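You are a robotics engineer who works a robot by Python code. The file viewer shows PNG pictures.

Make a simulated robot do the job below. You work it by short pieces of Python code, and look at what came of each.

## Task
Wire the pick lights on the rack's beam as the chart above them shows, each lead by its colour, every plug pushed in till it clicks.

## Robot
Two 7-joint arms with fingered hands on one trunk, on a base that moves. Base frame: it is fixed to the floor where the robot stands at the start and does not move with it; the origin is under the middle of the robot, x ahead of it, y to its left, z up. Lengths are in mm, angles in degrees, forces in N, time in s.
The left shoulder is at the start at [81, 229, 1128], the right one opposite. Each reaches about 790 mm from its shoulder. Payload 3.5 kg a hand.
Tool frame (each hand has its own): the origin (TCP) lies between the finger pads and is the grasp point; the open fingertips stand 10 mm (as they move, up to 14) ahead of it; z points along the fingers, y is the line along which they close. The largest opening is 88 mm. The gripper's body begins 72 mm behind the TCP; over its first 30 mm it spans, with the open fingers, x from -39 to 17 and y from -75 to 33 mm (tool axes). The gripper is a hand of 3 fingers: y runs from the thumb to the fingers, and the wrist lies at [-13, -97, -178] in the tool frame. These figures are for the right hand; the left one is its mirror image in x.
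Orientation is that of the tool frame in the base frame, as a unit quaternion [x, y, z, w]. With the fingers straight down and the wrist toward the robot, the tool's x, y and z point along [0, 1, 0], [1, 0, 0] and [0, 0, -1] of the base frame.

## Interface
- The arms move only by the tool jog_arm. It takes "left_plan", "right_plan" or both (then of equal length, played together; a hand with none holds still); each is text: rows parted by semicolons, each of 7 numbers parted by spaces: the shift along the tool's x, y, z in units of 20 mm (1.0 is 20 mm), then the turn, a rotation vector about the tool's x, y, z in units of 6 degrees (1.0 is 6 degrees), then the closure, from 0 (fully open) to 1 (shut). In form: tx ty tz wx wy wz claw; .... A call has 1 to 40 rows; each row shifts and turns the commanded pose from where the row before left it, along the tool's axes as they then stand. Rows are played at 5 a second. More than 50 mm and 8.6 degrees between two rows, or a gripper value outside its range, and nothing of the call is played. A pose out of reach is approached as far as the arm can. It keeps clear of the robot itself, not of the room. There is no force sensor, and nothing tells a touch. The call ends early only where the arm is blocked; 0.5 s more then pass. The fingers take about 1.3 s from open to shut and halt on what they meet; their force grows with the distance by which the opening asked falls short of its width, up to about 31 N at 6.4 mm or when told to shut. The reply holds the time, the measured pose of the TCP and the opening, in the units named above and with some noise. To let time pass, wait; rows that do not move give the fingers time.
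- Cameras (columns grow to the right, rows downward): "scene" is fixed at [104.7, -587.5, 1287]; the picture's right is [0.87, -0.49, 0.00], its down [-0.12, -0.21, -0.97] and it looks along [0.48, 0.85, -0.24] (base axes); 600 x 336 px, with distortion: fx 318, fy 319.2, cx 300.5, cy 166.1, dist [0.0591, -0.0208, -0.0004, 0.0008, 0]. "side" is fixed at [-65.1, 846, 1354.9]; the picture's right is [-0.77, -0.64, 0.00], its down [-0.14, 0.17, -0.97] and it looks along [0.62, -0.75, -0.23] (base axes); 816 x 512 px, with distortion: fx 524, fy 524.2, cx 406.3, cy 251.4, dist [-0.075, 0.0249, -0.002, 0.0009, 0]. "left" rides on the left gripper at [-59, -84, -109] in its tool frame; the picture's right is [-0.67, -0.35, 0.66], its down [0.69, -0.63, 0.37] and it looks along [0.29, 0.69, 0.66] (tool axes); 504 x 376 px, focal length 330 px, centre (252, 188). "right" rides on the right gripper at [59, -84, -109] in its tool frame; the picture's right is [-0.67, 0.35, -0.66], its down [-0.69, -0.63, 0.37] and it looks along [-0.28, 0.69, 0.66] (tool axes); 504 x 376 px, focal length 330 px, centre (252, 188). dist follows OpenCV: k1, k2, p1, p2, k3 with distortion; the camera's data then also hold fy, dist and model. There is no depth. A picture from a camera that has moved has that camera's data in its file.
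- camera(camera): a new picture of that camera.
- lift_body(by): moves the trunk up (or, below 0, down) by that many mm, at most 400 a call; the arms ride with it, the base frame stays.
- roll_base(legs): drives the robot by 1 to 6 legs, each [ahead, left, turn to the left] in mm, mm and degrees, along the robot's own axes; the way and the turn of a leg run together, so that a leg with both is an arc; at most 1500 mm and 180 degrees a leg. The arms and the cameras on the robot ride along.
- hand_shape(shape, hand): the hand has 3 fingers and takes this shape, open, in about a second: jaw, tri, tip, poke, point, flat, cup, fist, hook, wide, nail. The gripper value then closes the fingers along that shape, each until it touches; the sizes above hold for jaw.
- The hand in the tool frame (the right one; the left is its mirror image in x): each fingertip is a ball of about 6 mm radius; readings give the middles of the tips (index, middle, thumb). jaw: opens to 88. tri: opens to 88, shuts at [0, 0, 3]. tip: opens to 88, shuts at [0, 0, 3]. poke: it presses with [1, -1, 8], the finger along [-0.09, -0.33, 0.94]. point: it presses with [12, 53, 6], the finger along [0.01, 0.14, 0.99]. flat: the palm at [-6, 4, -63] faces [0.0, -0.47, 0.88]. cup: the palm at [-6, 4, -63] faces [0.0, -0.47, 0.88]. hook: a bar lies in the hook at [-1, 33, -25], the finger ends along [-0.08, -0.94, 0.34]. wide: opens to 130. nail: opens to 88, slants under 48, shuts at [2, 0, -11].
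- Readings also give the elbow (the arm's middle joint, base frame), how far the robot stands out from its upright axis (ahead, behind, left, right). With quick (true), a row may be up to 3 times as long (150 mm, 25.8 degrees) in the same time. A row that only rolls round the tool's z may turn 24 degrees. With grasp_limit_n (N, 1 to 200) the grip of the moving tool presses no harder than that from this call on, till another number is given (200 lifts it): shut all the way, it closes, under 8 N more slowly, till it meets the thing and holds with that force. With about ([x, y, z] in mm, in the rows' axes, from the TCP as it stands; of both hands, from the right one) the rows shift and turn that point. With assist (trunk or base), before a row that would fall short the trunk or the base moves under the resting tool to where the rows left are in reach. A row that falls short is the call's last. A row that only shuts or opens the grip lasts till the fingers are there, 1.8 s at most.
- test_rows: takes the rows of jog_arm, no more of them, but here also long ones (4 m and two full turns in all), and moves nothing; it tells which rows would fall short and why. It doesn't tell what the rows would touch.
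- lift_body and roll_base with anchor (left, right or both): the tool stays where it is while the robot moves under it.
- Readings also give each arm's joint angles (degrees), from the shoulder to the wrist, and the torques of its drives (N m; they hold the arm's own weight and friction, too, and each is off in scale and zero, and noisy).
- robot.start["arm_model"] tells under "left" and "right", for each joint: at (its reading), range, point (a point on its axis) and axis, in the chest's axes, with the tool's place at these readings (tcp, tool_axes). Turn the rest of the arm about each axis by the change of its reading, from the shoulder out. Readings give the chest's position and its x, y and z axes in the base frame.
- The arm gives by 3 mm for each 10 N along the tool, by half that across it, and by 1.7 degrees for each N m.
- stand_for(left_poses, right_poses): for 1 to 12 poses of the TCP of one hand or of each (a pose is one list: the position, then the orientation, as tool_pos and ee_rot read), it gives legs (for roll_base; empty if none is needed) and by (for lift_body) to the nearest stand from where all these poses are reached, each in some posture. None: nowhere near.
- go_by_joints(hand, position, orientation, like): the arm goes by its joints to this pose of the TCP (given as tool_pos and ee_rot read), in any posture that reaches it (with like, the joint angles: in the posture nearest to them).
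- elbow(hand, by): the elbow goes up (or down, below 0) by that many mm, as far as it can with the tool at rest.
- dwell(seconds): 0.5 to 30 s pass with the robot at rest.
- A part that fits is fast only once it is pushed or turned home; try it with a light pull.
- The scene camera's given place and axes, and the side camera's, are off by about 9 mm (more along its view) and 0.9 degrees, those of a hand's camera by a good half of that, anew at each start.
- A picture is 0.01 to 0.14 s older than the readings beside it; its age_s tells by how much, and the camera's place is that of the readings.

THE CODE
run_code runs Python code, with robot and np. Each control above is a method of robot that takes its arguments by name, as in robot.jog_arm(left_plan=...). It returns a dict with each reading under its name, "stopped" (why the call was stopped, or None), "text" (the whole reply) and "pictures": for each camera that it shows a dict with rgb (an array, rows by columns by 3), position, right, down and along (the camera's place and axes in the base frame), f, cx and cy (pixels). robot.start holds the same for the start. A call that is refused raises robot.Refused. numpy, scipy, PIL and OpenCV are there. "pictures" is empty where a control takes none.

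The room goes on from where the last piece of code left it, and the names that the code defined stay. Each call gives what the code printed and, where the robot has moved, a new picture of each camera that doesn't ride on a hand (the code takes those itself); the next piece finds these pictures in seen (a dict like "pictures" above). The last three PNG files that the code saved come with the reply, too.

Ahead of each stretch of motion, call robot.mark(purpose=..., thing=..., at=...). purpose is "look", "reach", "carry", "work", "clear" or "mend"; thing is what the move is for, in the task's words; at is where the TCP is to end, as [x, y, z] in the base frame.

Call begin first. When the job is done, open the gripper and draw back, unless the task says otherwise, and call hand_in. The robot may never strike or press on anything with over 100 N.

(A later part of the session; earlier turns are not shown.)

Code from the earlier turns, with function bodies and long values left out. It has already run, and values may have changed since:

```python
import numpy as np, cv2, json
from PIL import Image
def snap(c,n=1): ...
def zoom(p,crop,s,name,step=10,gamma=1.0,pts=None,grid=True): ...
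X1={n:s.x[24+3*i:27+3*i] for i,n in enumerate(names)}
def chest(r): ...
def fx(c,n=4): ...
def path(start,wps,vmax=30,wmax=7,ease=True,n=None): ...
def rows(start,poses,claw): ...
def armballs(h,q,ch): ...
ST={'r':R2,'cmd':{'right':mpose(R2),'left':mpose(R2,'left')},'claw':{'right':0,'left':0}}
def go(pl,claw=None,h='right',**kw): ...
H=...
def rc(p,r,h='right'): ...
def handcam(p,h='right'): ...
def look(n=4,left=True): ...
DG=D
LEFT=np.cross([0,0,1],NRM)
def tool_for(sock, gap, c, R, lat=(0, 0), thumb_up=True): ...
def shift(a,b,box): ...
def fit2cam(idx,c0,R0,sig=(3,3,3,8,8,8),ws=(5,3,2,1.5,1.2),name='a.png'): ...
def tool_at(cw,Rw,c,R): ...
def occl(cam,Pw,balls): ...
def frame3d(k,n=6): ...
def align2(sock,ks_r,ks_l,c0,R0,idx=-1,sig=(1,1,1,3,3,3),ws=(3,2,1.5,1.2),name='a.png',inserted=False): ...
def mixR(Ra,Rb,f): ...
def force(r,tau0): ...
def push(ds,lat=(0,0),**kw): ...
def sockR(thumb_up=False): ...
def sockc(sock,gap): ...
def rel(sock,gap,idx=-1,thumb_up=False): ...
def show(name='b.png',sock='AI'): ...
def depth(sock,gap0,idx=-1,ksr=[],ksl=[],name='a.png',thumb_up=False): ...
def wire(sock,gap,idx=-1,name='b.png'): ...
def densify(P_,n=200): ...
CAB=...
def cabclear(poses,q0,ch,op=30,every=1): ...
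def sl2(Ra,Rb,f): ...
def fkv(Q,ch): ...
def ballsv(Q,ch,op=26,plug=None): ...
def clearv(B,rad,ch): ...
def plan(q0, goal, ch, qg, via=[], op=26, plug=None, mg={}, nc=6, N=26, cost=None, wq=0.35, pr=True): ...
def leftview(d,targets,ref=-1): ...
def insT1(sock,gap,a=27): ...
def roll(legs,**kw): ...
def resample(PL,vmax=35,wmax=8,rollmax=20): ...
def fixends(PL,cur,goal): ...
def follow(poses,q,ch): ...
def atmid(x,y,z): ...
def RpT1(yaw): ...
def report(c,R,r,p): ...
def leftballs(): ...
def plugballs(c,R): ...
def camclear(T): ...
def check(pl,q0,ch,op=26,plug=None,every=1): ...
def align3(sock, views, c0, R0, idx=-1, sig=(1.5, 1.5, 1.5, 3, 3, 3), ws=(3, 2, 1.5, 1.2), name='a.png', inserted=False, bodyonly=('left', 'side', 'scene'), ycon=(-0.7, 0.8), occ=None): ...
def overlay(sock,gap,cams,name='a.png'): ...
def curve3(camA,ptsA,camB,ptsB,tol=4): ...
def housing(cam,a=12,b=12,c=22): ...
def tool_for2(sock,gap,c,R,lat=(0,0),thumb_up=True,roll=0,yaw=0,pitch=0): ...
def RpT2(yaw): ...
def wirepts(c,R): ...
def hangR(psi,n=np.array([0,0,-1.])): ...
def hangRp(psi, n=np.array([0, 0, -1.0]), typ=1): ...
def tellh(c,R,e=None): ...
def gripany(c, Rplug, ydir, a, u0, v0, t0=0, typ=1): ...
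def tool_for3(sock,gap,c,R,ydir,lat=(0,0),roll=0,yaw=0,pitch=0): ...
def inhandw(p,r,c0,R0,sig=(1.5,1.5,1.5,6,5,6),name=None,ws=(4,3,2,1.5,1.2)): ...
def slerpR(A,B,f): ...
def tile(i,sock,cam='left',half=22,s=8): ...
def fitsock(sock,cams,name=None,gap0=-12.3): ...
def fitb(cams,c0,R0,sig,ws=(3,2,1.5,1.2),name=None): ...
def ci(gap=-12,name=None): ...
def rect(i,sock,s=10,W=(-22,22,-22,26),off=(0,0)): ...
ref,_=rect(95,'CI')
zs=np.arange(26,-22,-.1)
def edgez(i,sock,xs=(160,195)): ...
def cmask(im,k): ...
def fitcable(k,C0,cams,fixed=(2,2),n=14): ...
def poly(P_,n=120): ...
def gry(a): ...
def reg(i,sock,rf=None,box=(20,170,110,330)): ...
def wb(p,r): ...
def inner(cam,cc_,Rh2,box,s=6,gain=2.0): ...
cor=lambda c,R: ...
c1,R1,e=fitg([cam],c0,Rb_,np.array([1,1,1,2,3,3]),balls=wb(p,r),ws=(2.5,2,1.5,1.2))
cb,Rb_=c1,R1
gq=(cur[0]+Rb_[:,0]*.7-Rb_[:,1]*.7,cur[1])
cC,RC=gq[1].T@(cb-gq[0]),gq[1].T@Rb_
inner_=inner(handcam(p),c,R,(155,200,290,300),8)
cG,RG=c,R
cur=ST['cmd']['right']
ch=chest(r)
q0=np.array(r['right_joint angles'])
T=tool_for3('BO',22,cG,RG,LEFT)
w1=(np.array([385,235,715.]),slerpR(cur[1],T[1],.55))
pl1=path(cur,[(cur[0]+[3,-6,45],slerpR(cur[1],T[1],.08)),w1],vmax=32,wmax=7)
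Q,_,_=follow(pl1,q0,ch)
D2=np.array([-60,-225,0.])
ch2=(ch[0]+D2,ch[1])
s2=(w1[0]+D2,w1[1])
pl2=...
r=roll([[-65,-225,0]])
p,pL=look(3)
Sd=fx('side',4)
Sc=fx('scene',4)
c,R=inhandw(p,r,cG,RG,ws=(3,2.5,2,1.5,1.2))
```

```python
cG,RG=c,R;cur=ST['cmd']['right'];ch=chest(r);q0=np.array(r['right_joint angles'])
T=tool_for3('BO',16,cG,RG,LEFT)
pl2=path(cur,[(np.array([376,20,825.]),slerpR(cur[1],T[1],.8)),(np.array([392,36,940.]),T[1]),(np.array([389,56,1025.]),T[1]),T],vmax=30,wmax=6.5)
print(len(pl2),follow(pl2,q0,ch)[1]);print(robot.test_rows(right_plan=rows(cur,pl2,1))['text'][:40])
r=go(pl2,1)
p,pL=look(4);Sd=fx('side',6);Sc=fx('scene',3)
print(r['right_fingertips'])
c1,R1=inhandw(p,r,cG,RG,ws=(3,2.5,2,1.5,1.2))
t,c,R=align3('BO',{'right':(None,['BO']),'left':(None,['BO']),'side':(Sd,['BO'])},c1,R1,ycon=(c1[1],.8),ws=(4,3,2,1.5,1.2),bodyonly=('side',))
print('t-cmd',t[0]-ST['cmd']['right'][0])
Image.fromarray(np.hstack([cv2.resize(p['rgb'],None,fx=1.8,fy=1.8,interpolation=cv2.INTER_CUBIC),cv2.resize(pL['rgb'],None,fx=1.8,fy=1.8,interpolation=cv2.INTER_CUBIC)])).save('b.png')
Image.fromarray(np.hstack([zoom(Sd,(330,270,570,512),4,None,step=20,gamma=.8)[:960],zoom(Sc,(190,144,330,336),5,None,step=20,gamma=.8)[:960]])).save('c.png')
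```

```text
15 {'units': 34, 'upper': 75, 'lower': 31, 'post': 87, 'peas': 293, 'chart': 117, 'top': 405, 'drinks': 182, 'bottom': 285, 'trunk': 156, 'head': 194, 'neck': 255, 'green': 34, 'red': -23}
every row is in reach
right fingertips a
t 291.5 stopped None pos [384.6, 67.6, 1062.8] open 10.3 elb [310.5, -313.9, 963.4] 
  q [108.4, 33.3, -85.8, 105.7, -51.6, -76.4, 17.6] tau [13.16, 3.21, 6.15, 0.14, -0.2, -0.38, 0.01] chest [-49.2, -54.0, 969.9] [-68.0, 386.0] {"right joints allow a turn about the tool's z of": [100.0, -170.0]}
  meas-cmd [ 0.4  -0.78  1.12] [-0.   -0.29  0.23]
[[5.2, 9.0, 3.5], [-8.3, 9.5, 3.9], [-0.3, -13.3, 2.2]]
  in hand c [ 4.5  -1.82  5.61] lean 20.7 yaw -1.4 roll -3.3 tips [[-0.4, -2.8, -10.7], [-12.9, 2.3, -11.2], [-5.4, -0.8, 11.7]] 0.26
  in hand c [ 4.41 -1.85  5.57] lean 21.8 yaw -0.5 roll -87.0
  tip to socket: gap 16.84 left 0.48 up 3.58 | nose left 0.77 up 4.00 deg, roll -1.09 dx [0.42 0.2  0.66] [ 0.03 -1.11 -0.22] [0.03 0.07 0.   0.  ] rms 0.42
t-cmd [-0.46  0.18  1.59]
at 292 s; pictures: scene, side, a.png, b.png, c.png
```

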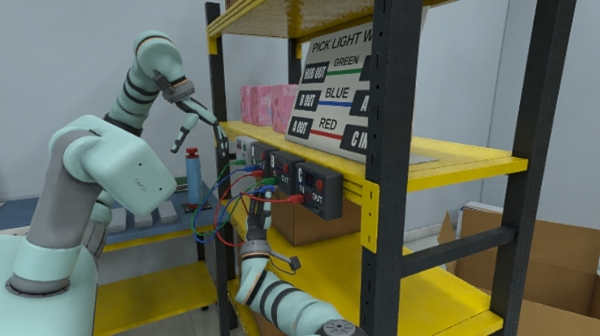

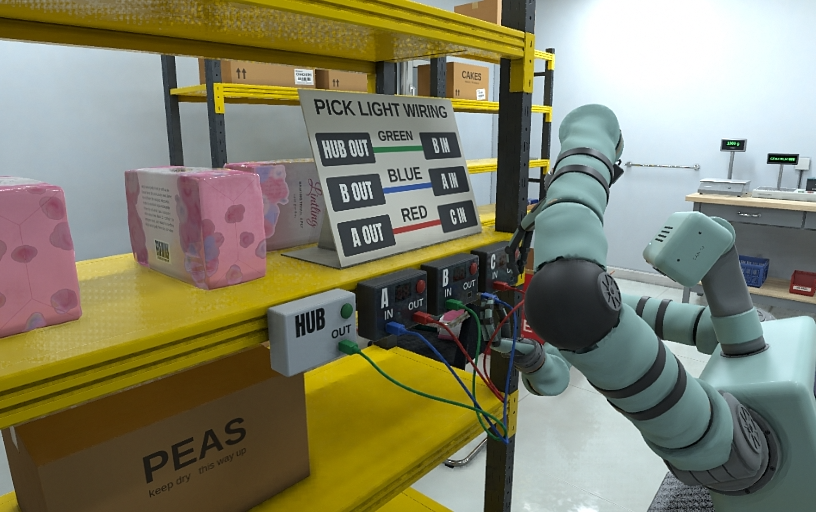

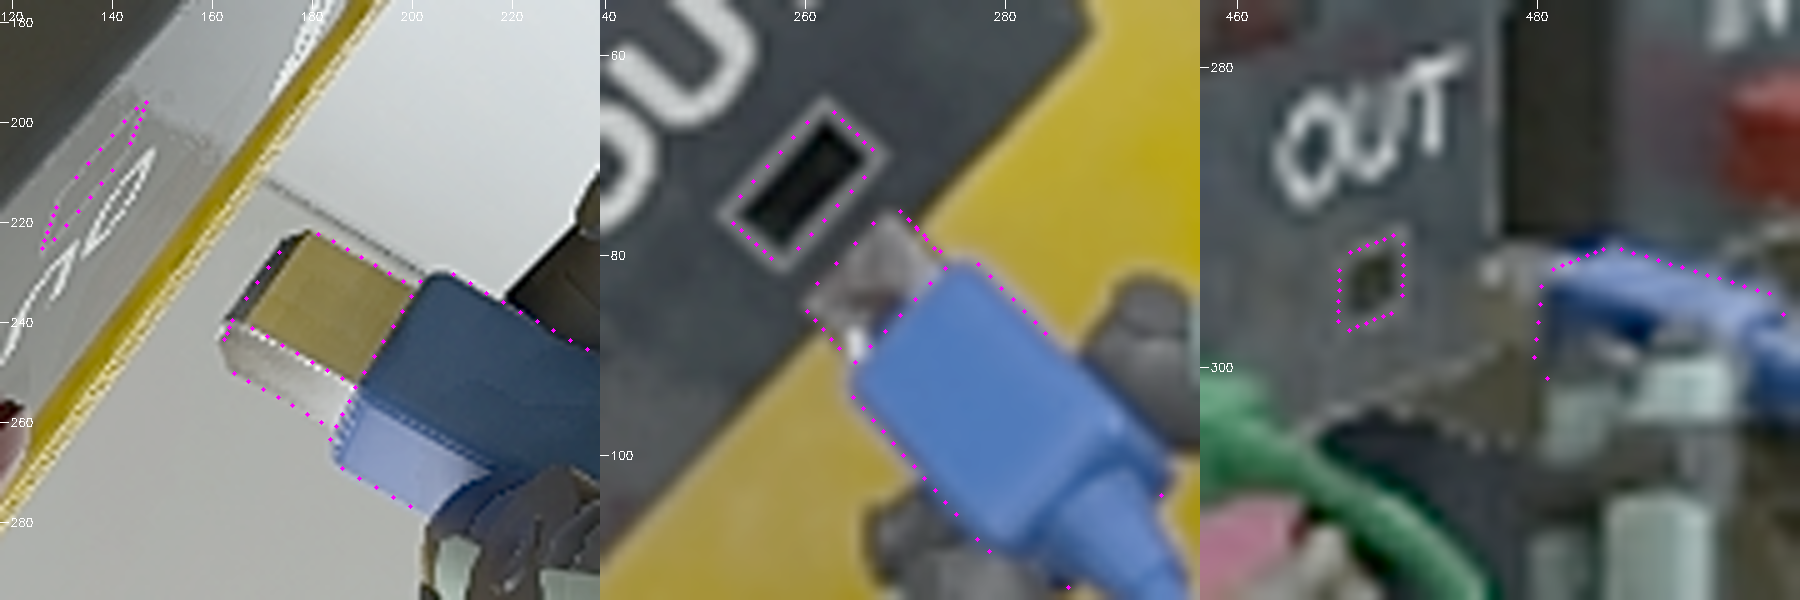

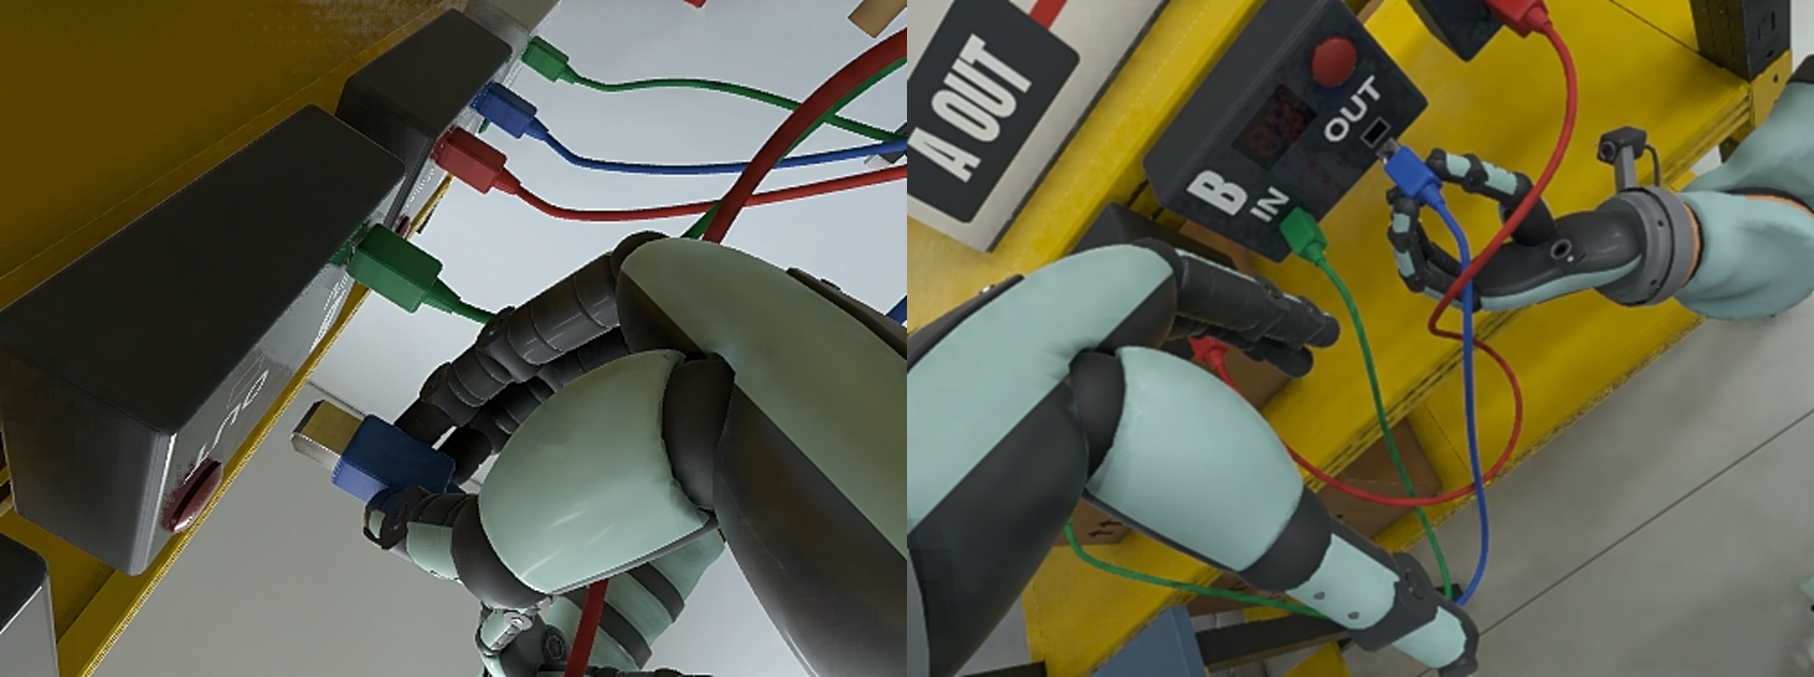

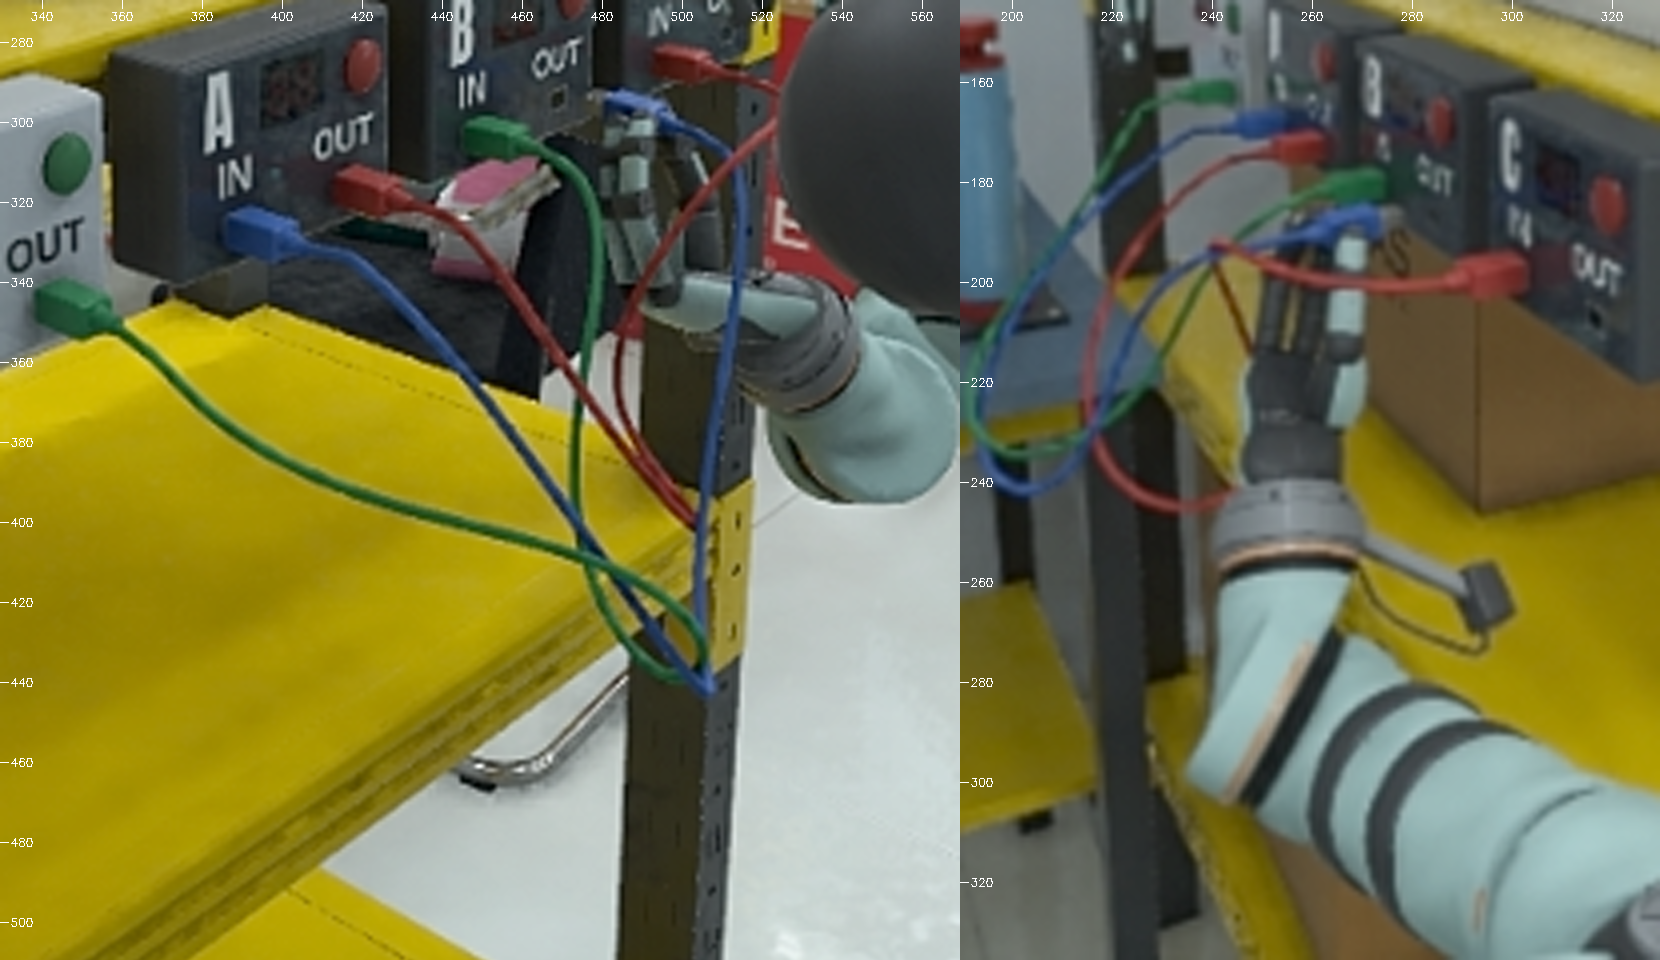

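```python
tip=c+R[:,0]*(DG[0]/2+DG[6]);RG=slerpR(R1,R,.7);cG=tip-RG[:,0]*(DG[0]/2+DG[6])
ST['cmd']['right']=t
T=tool_for3('BO',4.3,cG,RG,LEFT,lat=(0,.4))
robot.mark(purpose='work',thing='blue lead plug into B OUT',at=tool_for3('BO',-12.3,cG,RG,LEFT)[0].round().tolist())
r=go(path(t,[T],vmax=7,wmax=2.5),1)
p,pL=look(4);Sd=fx('side',6)
print(r['right_fingertips'])
c1,R1=inhandw(p,r,cG,RG,ws=(3,2.5,2,1.5,1.2))
t,c,R=align3('BO',{'right':(None,[]),'left':(None,['BO']),'side':(Sd,['BO'])},cG,RG,ycon=(-1.85,.6),ws=(3,2,1.5,1.2),bodyonly=('side',))
print('t-cmd',t[0]-ST['cmd']['right'][0])
```

```text
t 292.3 stopped None pos [396.5, 66.4, 1061.4] open 9.9 elb [309.8, -320.5, 968.0] 
  q [108.3, 34.3, -84.9, 106.4, -48.3, -74.3, 16.9] tau [13.34, 3.43, 6.22, 0.11, -0.21, -0.39, -0.02] chest [-49.3, -54.0, 969.9] [-68.0, 386.0] {"right joints allow a turn about the tool's z of": [100.0, -180.0]}
  meas-cmd [ 0.54 -1.35 -0.63] [-0.05  0.12 -0.02]
[[5.2, 9.0, 3.5], [-9.6, 9.0, 2.3], [1.0, -13.2, 1.7]]
  in hand c [ 4.78 -1.73  5.82] lean 21.1 yaw 0.5 roll -3.7 tips [[-0.3, -3.0, -10.6], [-14.6, 1.2, -11.0], [-5.1, -1.7, 11.6]] 0.26
  in hand c [ 4.66 -1.9   5.64] lean 23.5 yaw 2.4 roll -86.1
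  tip to socket: gap 3.79 left 0.29 up 1.05 | nose left 3.34 up 1.75 deg, roll 0.08 dx [0.5  0.86 0.43] [ 0.07 -0.91 -0.35] [ 0.04 -0.03  0.    0.  ] rms 0.41
t-cmd [ 0.25 -1.01  0.09]
at 292 s; pictures: scene, side, a.png
```

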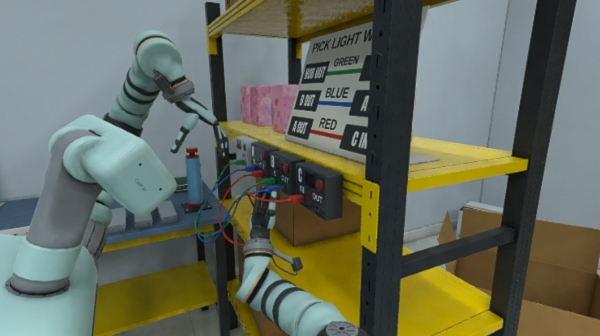

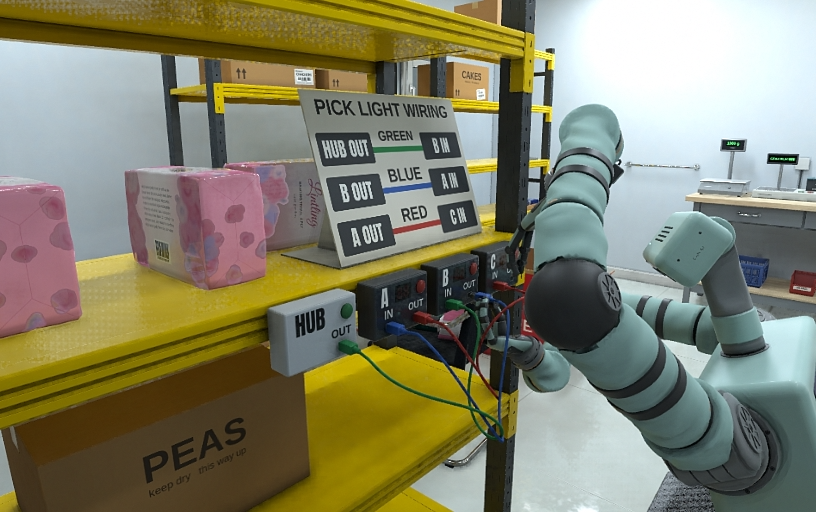

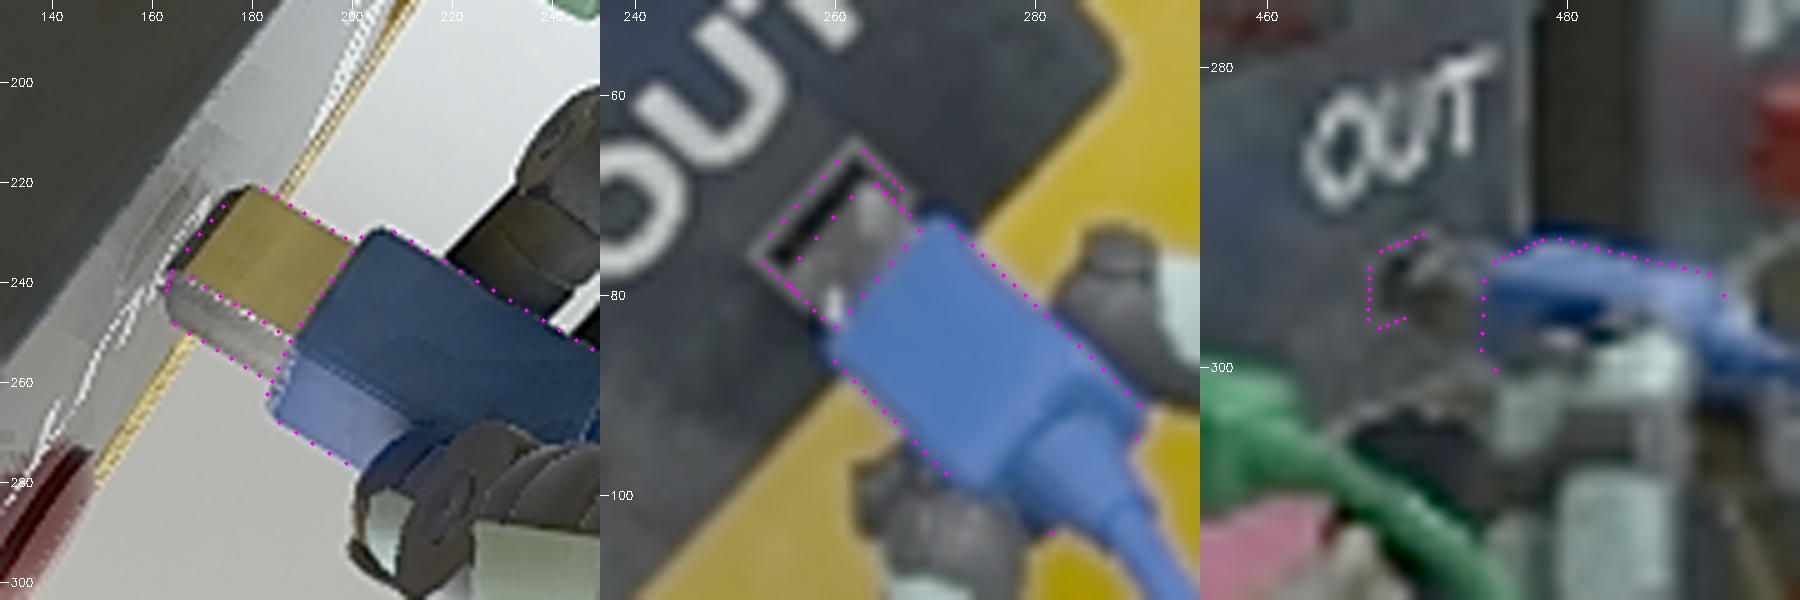

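```python
tip=c+R[:,0]*(DG[0]/2+DG[6]);RG=slerpR(R1,R,.7);cG=tip-RG[:,0]*(DG[0]/2+DG[6])
ST['cmd']['right']=t;tau0=np.array(r['right_joint torques'])
pl=[tool_for3('BO',g_,cG,RG,LEFT,lat=(0,.5),yaw=1) for g_ in (2.8,1,-1.5,-4,-6,-7.5)]
r=go(pl,1)
def bo(gap,name='a.png',frames=('BO',),ws=(3,2,1.5,1.2),sock='BO'):
    c0,R0=rel(sock,gap);R0=R0@np.diag([1,-1,-1]) if (R0[:,1]@RG[:,1])<0 else R0
    t,c,R=align3(sock,{'right':(None,[]),'left':(None,list(frames)),'side':(Sd,list(frames))},c0,R0,ycon=(0,3),sig=(2,1.5,2,4,4,4),ws=ws,inserted=True,name=name)
    ft=np.array(ST['r']['right_fingertips']);print('tips u,t,v',((ft-c)@R).round(1).tolist());return t,c,R
p,pL=look(4);Sd=fx('side',6)
print('F',force(r,tau0),r['right_fingertips'])
t,c,R=bo(-5,ws=(4,3,2,1.5,1.2))
print('t-cmd',t[0]-ST['cmd']['right'][0])
```

```text
t 293.9 stopped None pos [405.8, 65.8, 1061.0] open 10.3 elb [308.2, -315.3, 960.7] 
  q [107.9, 33.8, -84.2, 105.3, -46.7, -73.9, 15.7] tau [12.77, 5.17, 6.29, -1.78, 0.48, -0.41, 0.11] chest [-49.7, -54.2, 969.5] [-68.0, 386.0] {"right joints allow a turn about the tool's z of": [100.0, -160.0]}
  meas-cmd [-1.66 -1.12 -1.13] [0.03 0.08 0.01]
F [ 4.65 -0.53  0.44] [[5.2, 9.0, 3.5], [-10.2, 9.4, 3.9], [0.0, -13.5, 1.6]]
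  in hand c [ 3.39 -1.59  5.58] lean 24.3 yaw 1.1 roll 88.6
  tip to socket: gap -4.56 left -0.21 up 0.15 | nose left 0.32 up 1.55 deg, roll -2.36 dx [0.17 0.09 0.46] [ 0.49 -0.36  0.02] [2.08 0.5  0.   0.  ] rms 0.85
tips u,t,v [[1.0, -2.8, 10.5], [-12.9, 3.9, 11.3], [-4.9, -2.0, -11.8]]
t-cmd [-1.74  0.07 -1.13]
at 294 s; pictures: scene, side, a.png
```

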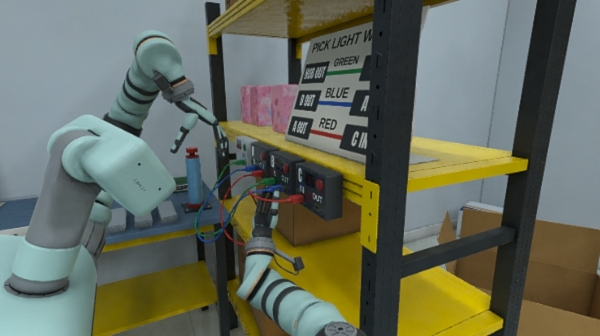

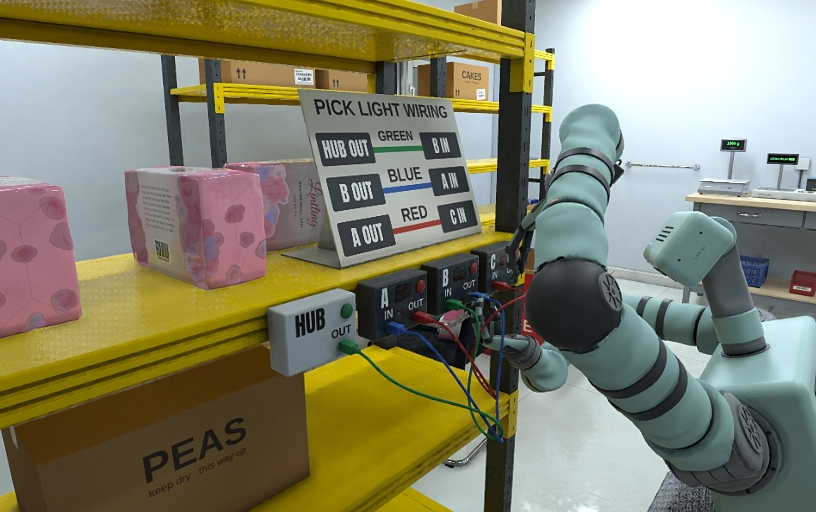

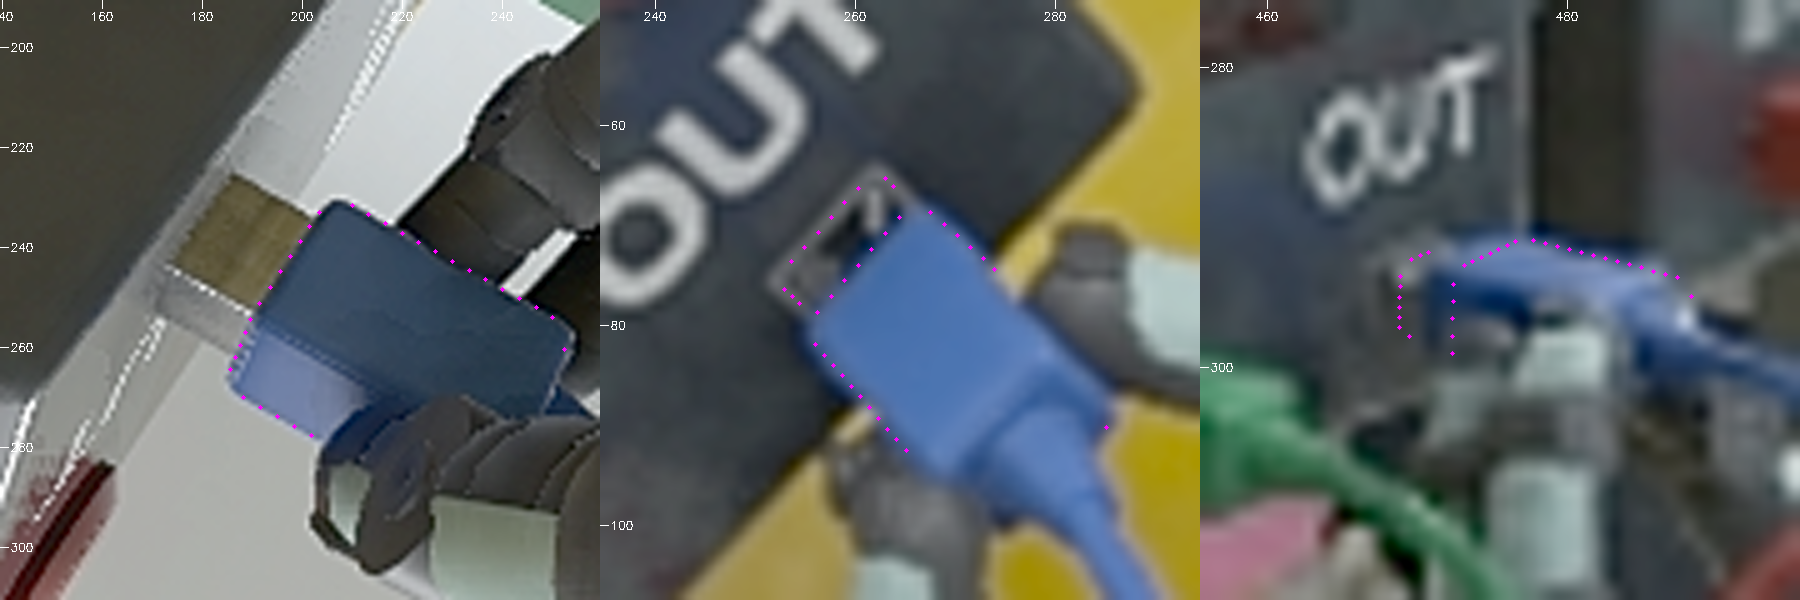

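```python
r=push([.5,3,6,8.5,10],lat=(-2.6,.8),grasp_limit_n=24)
p,pL=look(4);Sd=fx('side',6)
print('F',force(r,tau0),r['right_fingertips'])
t,c,R=bo(-9.5,ws=(6,5,4,3,2,1.5,1.2),frames=())
overlay('BO',-12.3,[(Sd,15),(rc(pL,r,'left'),25),(rc(p,r),60)],name='b.png')
```

```text
t 295.4 stopped None pos [412.5, 67.1, 1061.5] open 8.2 elb [312.3, -320.7, 963.0] 
  q [107.8, 34.2, -84.2, 103.8, -48.2, -72.8, 17.6] tau [12.16, 8.57, 6.91, -4.2, 1.54, -0.78, 0.17] chest [-51.7, -51.4, 969.6] [-68.0, 386.0] {"right joints allow a turn about the tool's z of": [100.0, -160.0]}
  meas-cmd [-4.84  3.2  -1.43] [-0.02 -0.04  0.38]
F [11.01 -3.64  1.68] [[5.2, 9.0, 3.5], [-7.8, 10.4, 3.8], [0.0, -13.5, 1.6]]
  in hand c [ 3.47 -1.53  4.83] lean 23.7 yaw 1.2 roll 88.2
  tip to socket: gap -11.73 left 0.03 up 0.43 | nose left 0.65 up 1.05 deg, roll -1.91 dx [ 0.12 -0.12  0.36] [-0.11  0.13 -0.31] [-0.   -0.01  0.    0.  ] rms 0.43
tips u,t,v [[1.3, -2.2, 10.5], [-10.5, 3.3, 12.2], [-4.7, -1.3, -11.9]]
at 296 s; pictures: scene, side, a.png, b.png
```

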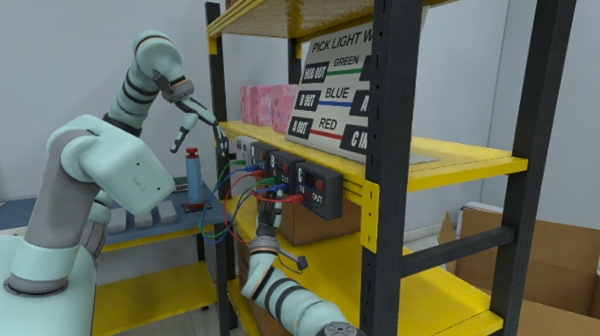

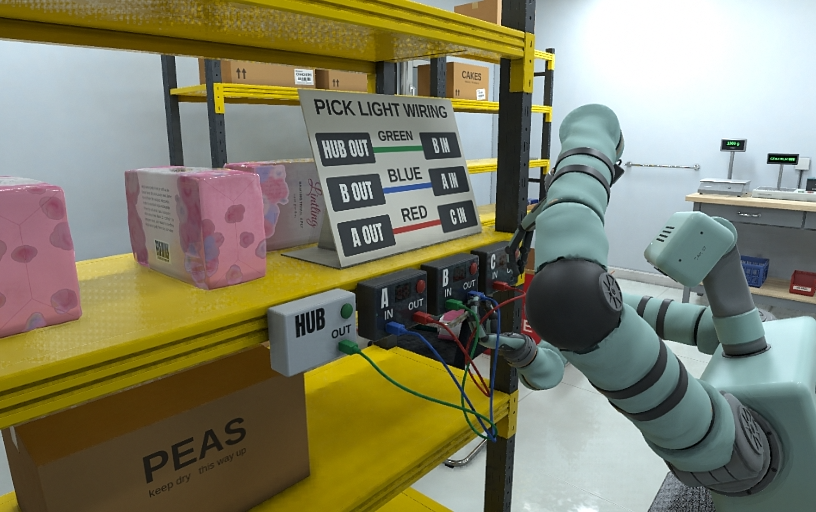

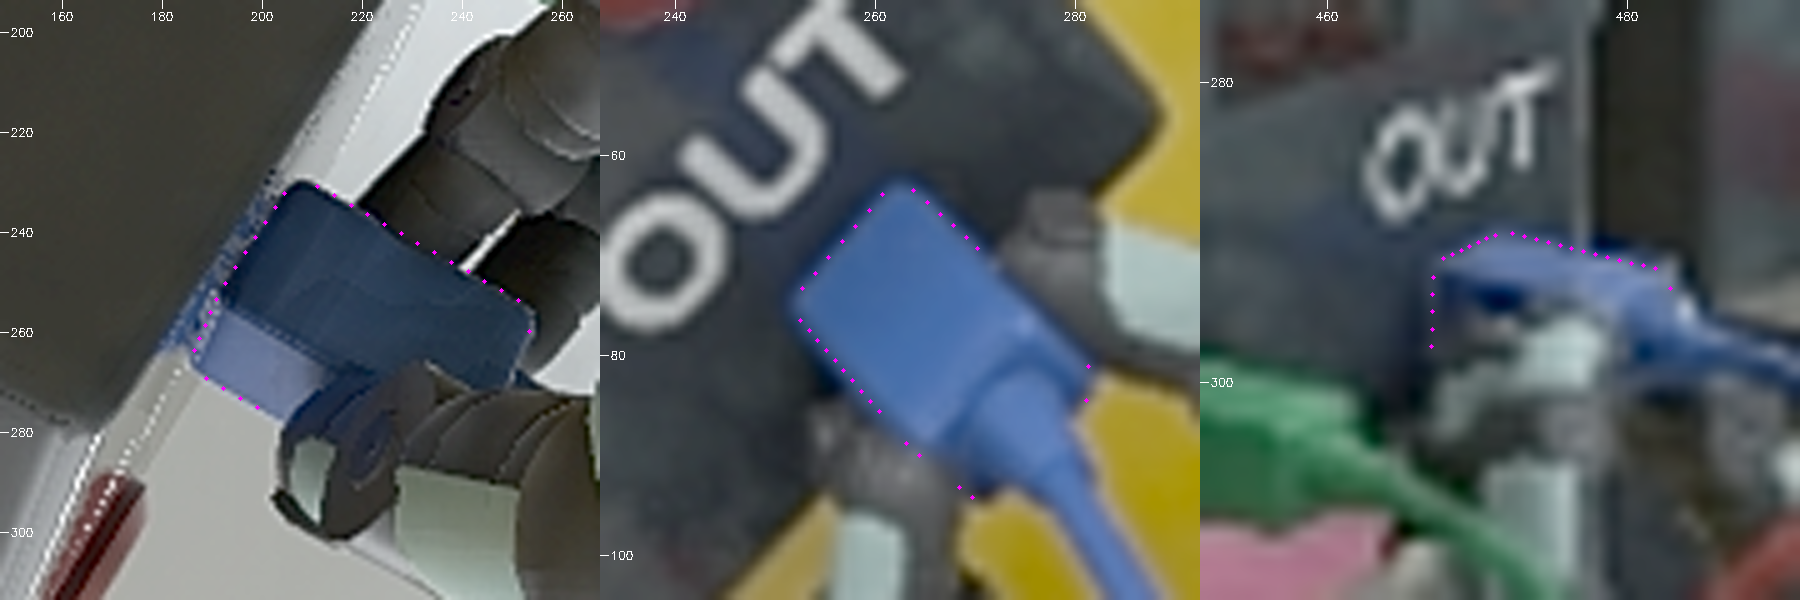

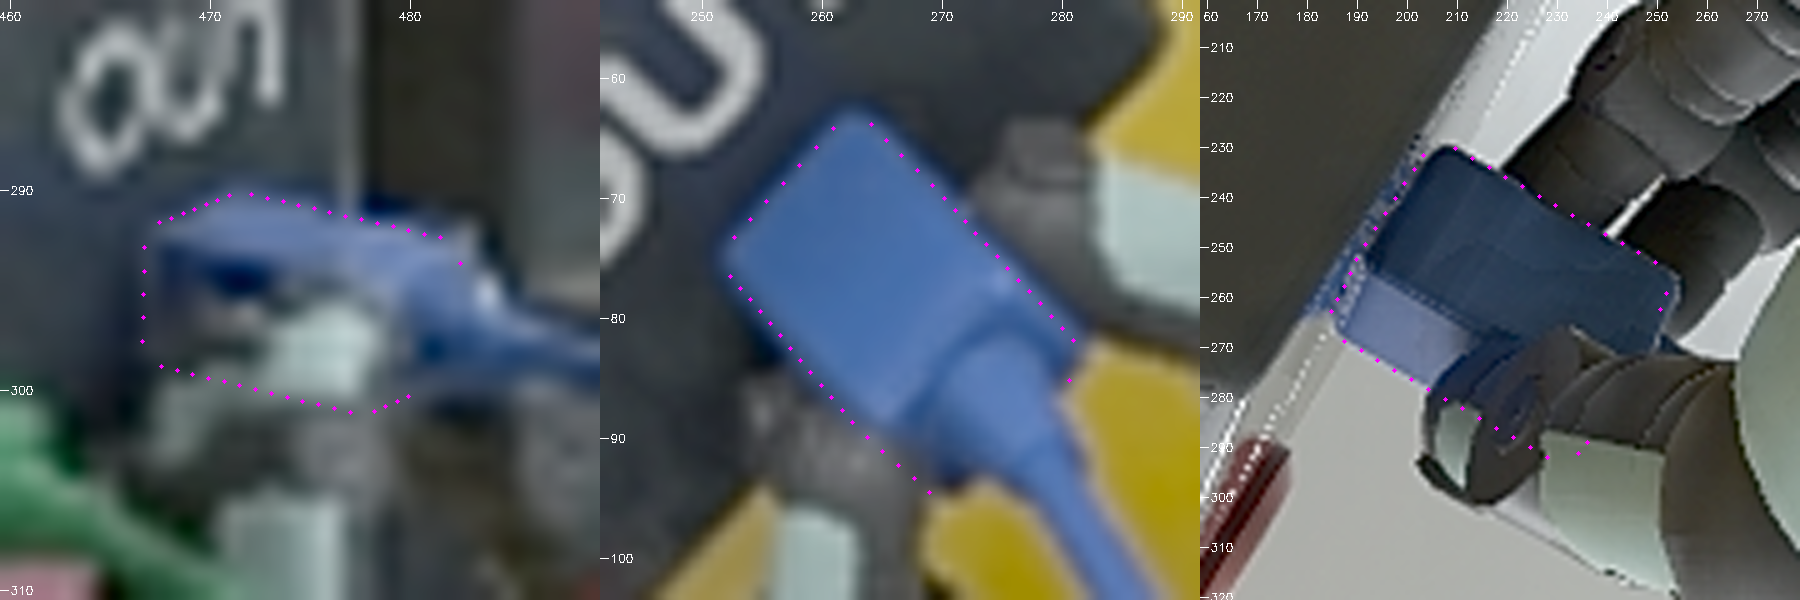

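```python
refO,_=rect(95,'BO')
def edge2(i,sock,k,rf,xs=(170,240),box=(20,170,40,400),pr_=True):
    a,te,d,cc=reg(i,sock,rf,box);lum=a@np.float32([.3,.59,.11]);col=a@np.float32({'b':[-1,0,1],'g':[-1,1,0],'r':[1,-1,0]}[k]);o=[]
    for im in (lum*(-1 if sock=='HO' else 1),col):
        pr=im[:,xs[0]:xs[1]].mean(1);gr=np.gradient(pr);m=(zs<8.5)&(zs>2);w=np.clip(gr*m-.6*(gr*m).max(),0,None);o.append((w*zs).sum()/max(w.sum(),1e-9))
    print(i,sock,'t=%.0f'%H[i][1]['time'],'tan %.2f'%te[0],round(cc,3),'edge z lum %.2f col %.2f'%tuple(o),'=> gap %.2f %.2f'%tuple((6.67-1.24*(1+te[0]-np.hypot(1,te[0]))-np.array(o))/te[0]))
    b=(255*(a.clip(0,255)/255)**.6).astype(np.uint8)[:,40:400].copy();cv2.putText(b,f'{sock} {i}',(5,470),0,.7,(255,255,255),2);cv2.line(b,(0,193),(60,193),(255,255,0),1);cv2.line(b,(300,193),(360,193),(255,255,0),1);return b
i1=len(H)-1
r=push([1.5,3,4],lat=(-1.2,0))
p,pL=look(4);Sd=fx('side',6)
print('F',force(r,tau0),r['right_fingertips'])
t,c,R=bo(-12,frames=(),name='b.png')
o=[(255*(refO.clip(0,255)/255)**.6).astype(np.uint8)[:,40:400],edge2(i1,'BO','b',refO),edge2(len(H)-1,'BO','b',refO),edge2(93,'AO','r',refO),edge2(len(H)-1,'BI','g',ref,box=(20,170,110,330))]
Image.fromarray(np.hstack(o)).save('a.png')
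```

```text
t 296.5 stopped None pos [415.3, 66.1, 1062.1] open 8.3 elb [309.5, -317.9, 963.9] 
  q [107.8, 34.3, -84.2, 103.2, -48.8, -72.5, 18.3] tau [10.65, 10.8, 7.34, -6.19, 2.29, -0.99, 0.27] chest [-52.8, -52.2, 970.5] [-68.0, 386.0] {"right joints allow a turn about the tool's z of": [100.0, -160.0]}
  meas-cmd [-5.99  3.57 -0.83] [-0.13 -0.15  0.41]
F [15.55 -6.14  1.85] [[5.2, 9.0, 3.5], [-7.8, 10.4, 3.8], [0.0, -11.9, 1.8]]
  in hand c [ 2.98 -1.21  5.03] lean 23.1 yaw 0.5 roll 88.6
  tip to socket: gap -12.22 left -0.07 up 0.09 | nose left 0.06 up 0.52 deg, roll -2.10 dx [-0.83  0.1   0.15] [ 0.25 -0.4   0.08] [ 0.1  -0.06  0.    0.  ] rms 0.4
tips u,t,v [[1.5, -2.5, 10.1], [-10.3, 2.8, 11.8], [-4.1, -1.6, -10.7]]
126 BO t=295 tan 0.92 0.991 edge z lum 5.28 col 5.42 => gap 0.76 0.61
127 BO t=296 tan 0.91 0.991 edge z lum 5.74 col 5.80 => gap 0.26 0.19
93 AO t=238 tan 0.86 0.985 edge z lum 5.30 col 5.38 => gap 0.81 0.72
127 BI t=296 tan 0.91 0.984 edge z lum 5.04 col 5.00 => gap 1.03 1.08
at 297 s; pictures: scene, side, b.png, a.png
```

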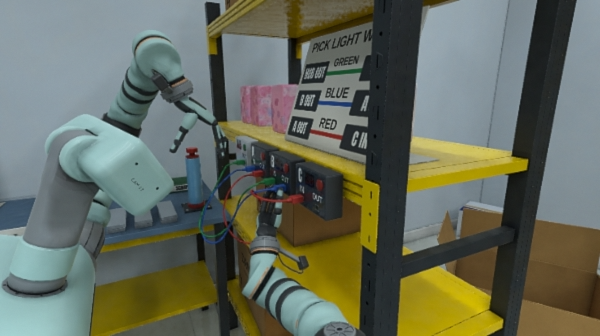

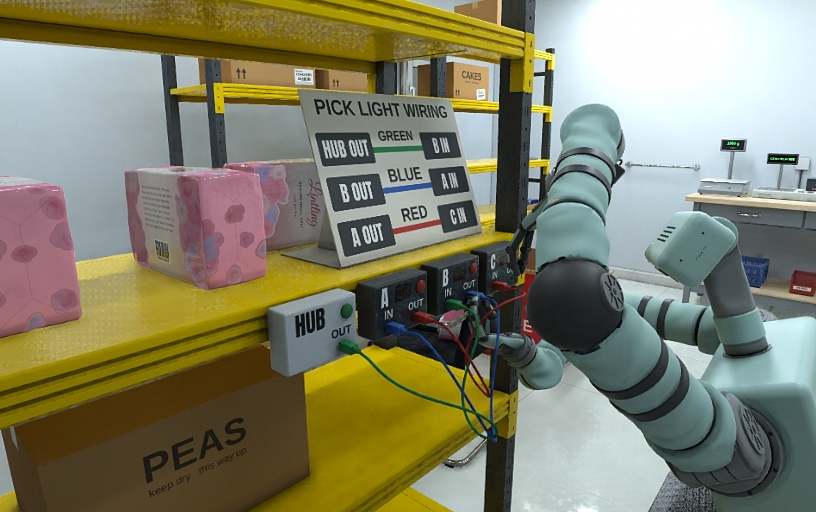

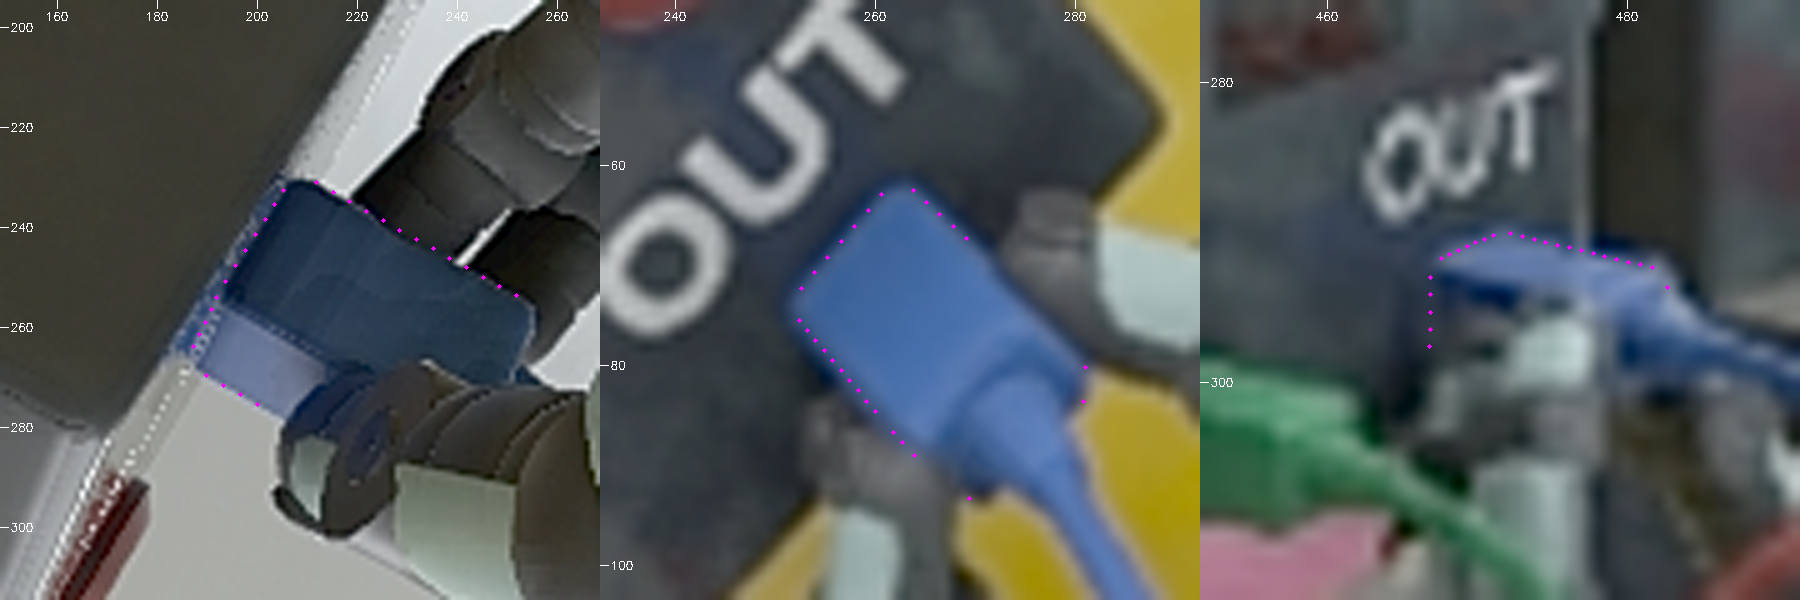

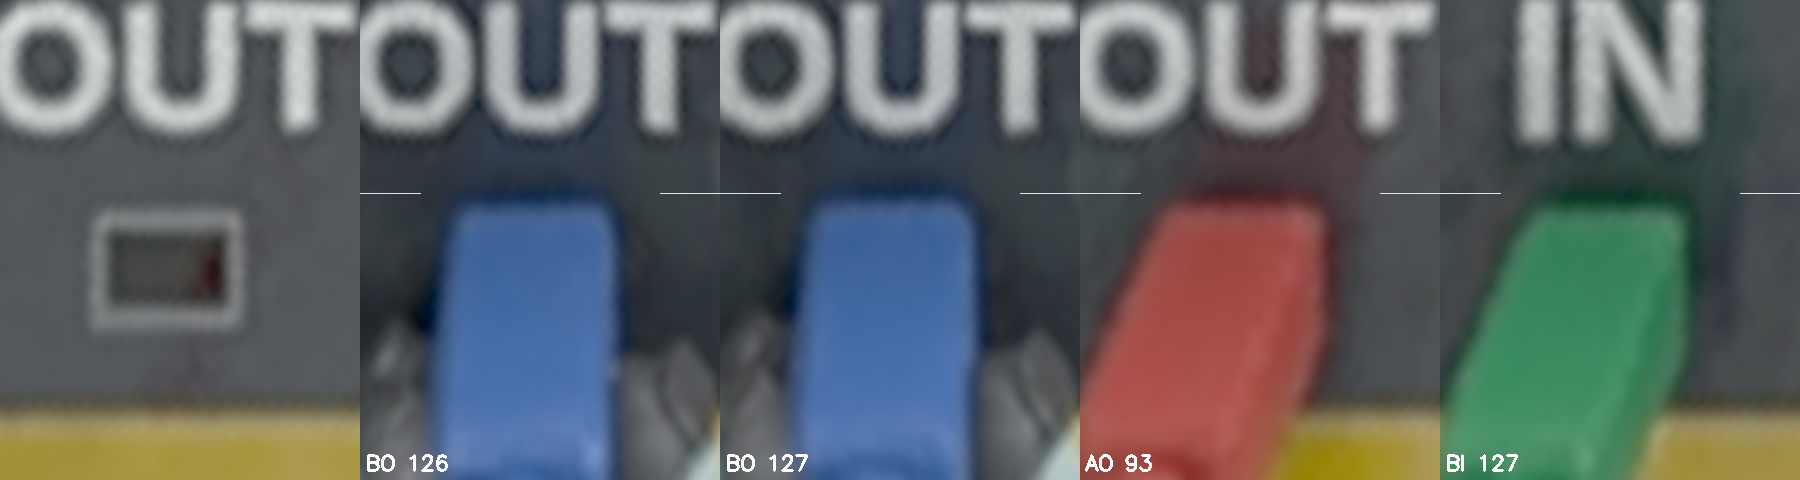

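```python
r=push([-4.5,-9,-12],lat=(3.6,-.5))
p,pL=look(4);Sd=fx('side',6)
print('F',force(r,tau0),r['right_fingertips'])
t,c,R=bo(-12,frames=(),name='b.png')
Image.fromarray(np.hstack([edge2(len(H)-2,'BO','b',refO),edge2(len(H)-1,'BO','b',refO)])).save('a.png')
```

```text
t 297.4 stopped None pos [412.6, 66.2, 1060.9] open 8.6 elb [309.3, -319.3, 971.3] 
  q [108.8, 34.2, -84.7, 104.8, -46.1, -74.1, 16.6] tau [14.08, 2.33, 6.3, 1.07, -0.63, -0.8, -0.12] chest [-48.6, -53.5, 969.2] [-68.0, 386.0] {"right joints allow a turn about the tool's z of": [100.0, -160.0]}
  meas-cmd [ 3.15 -0.43 -1.53] [-0.12  0.42 -0.19]
F [-3.28 -1.43  0.04] [[5.2, 9.8, 4.1], [-7.8, 10.1, 3.6], [1.7, -13.1, 1.6]]
  in hand c [ 5.   -0.97  6.22] lean 23.1 yaw 1.5 roll 87.9
  tip to socket: gap -12.30 left -0.22 up -0.43 | nose left 0.45 up 0.04 deg, roll -1.79 dx [-0.73  0.09  0.59] [ 0.4  -0.46  0.15] [ 0.08 -0.19  0.    0.  ] rms 0.38
tips u,t,v [[-0.4, -2.3, 10.7], [-12.5, 2.3, 11.5], [-5.2, -2.6, -12.1]]
127 BO t=296 tan 0.91 0.991 edge z lum 5.74 col 5.80 => gap 0.26 0.19
128 BO t=297 tan 0.92 0.992 edge z lum 5.40 col 5.48 => gap 0.62 0.53
at 297 s; pictures: scene, side, b.png, a.png
```

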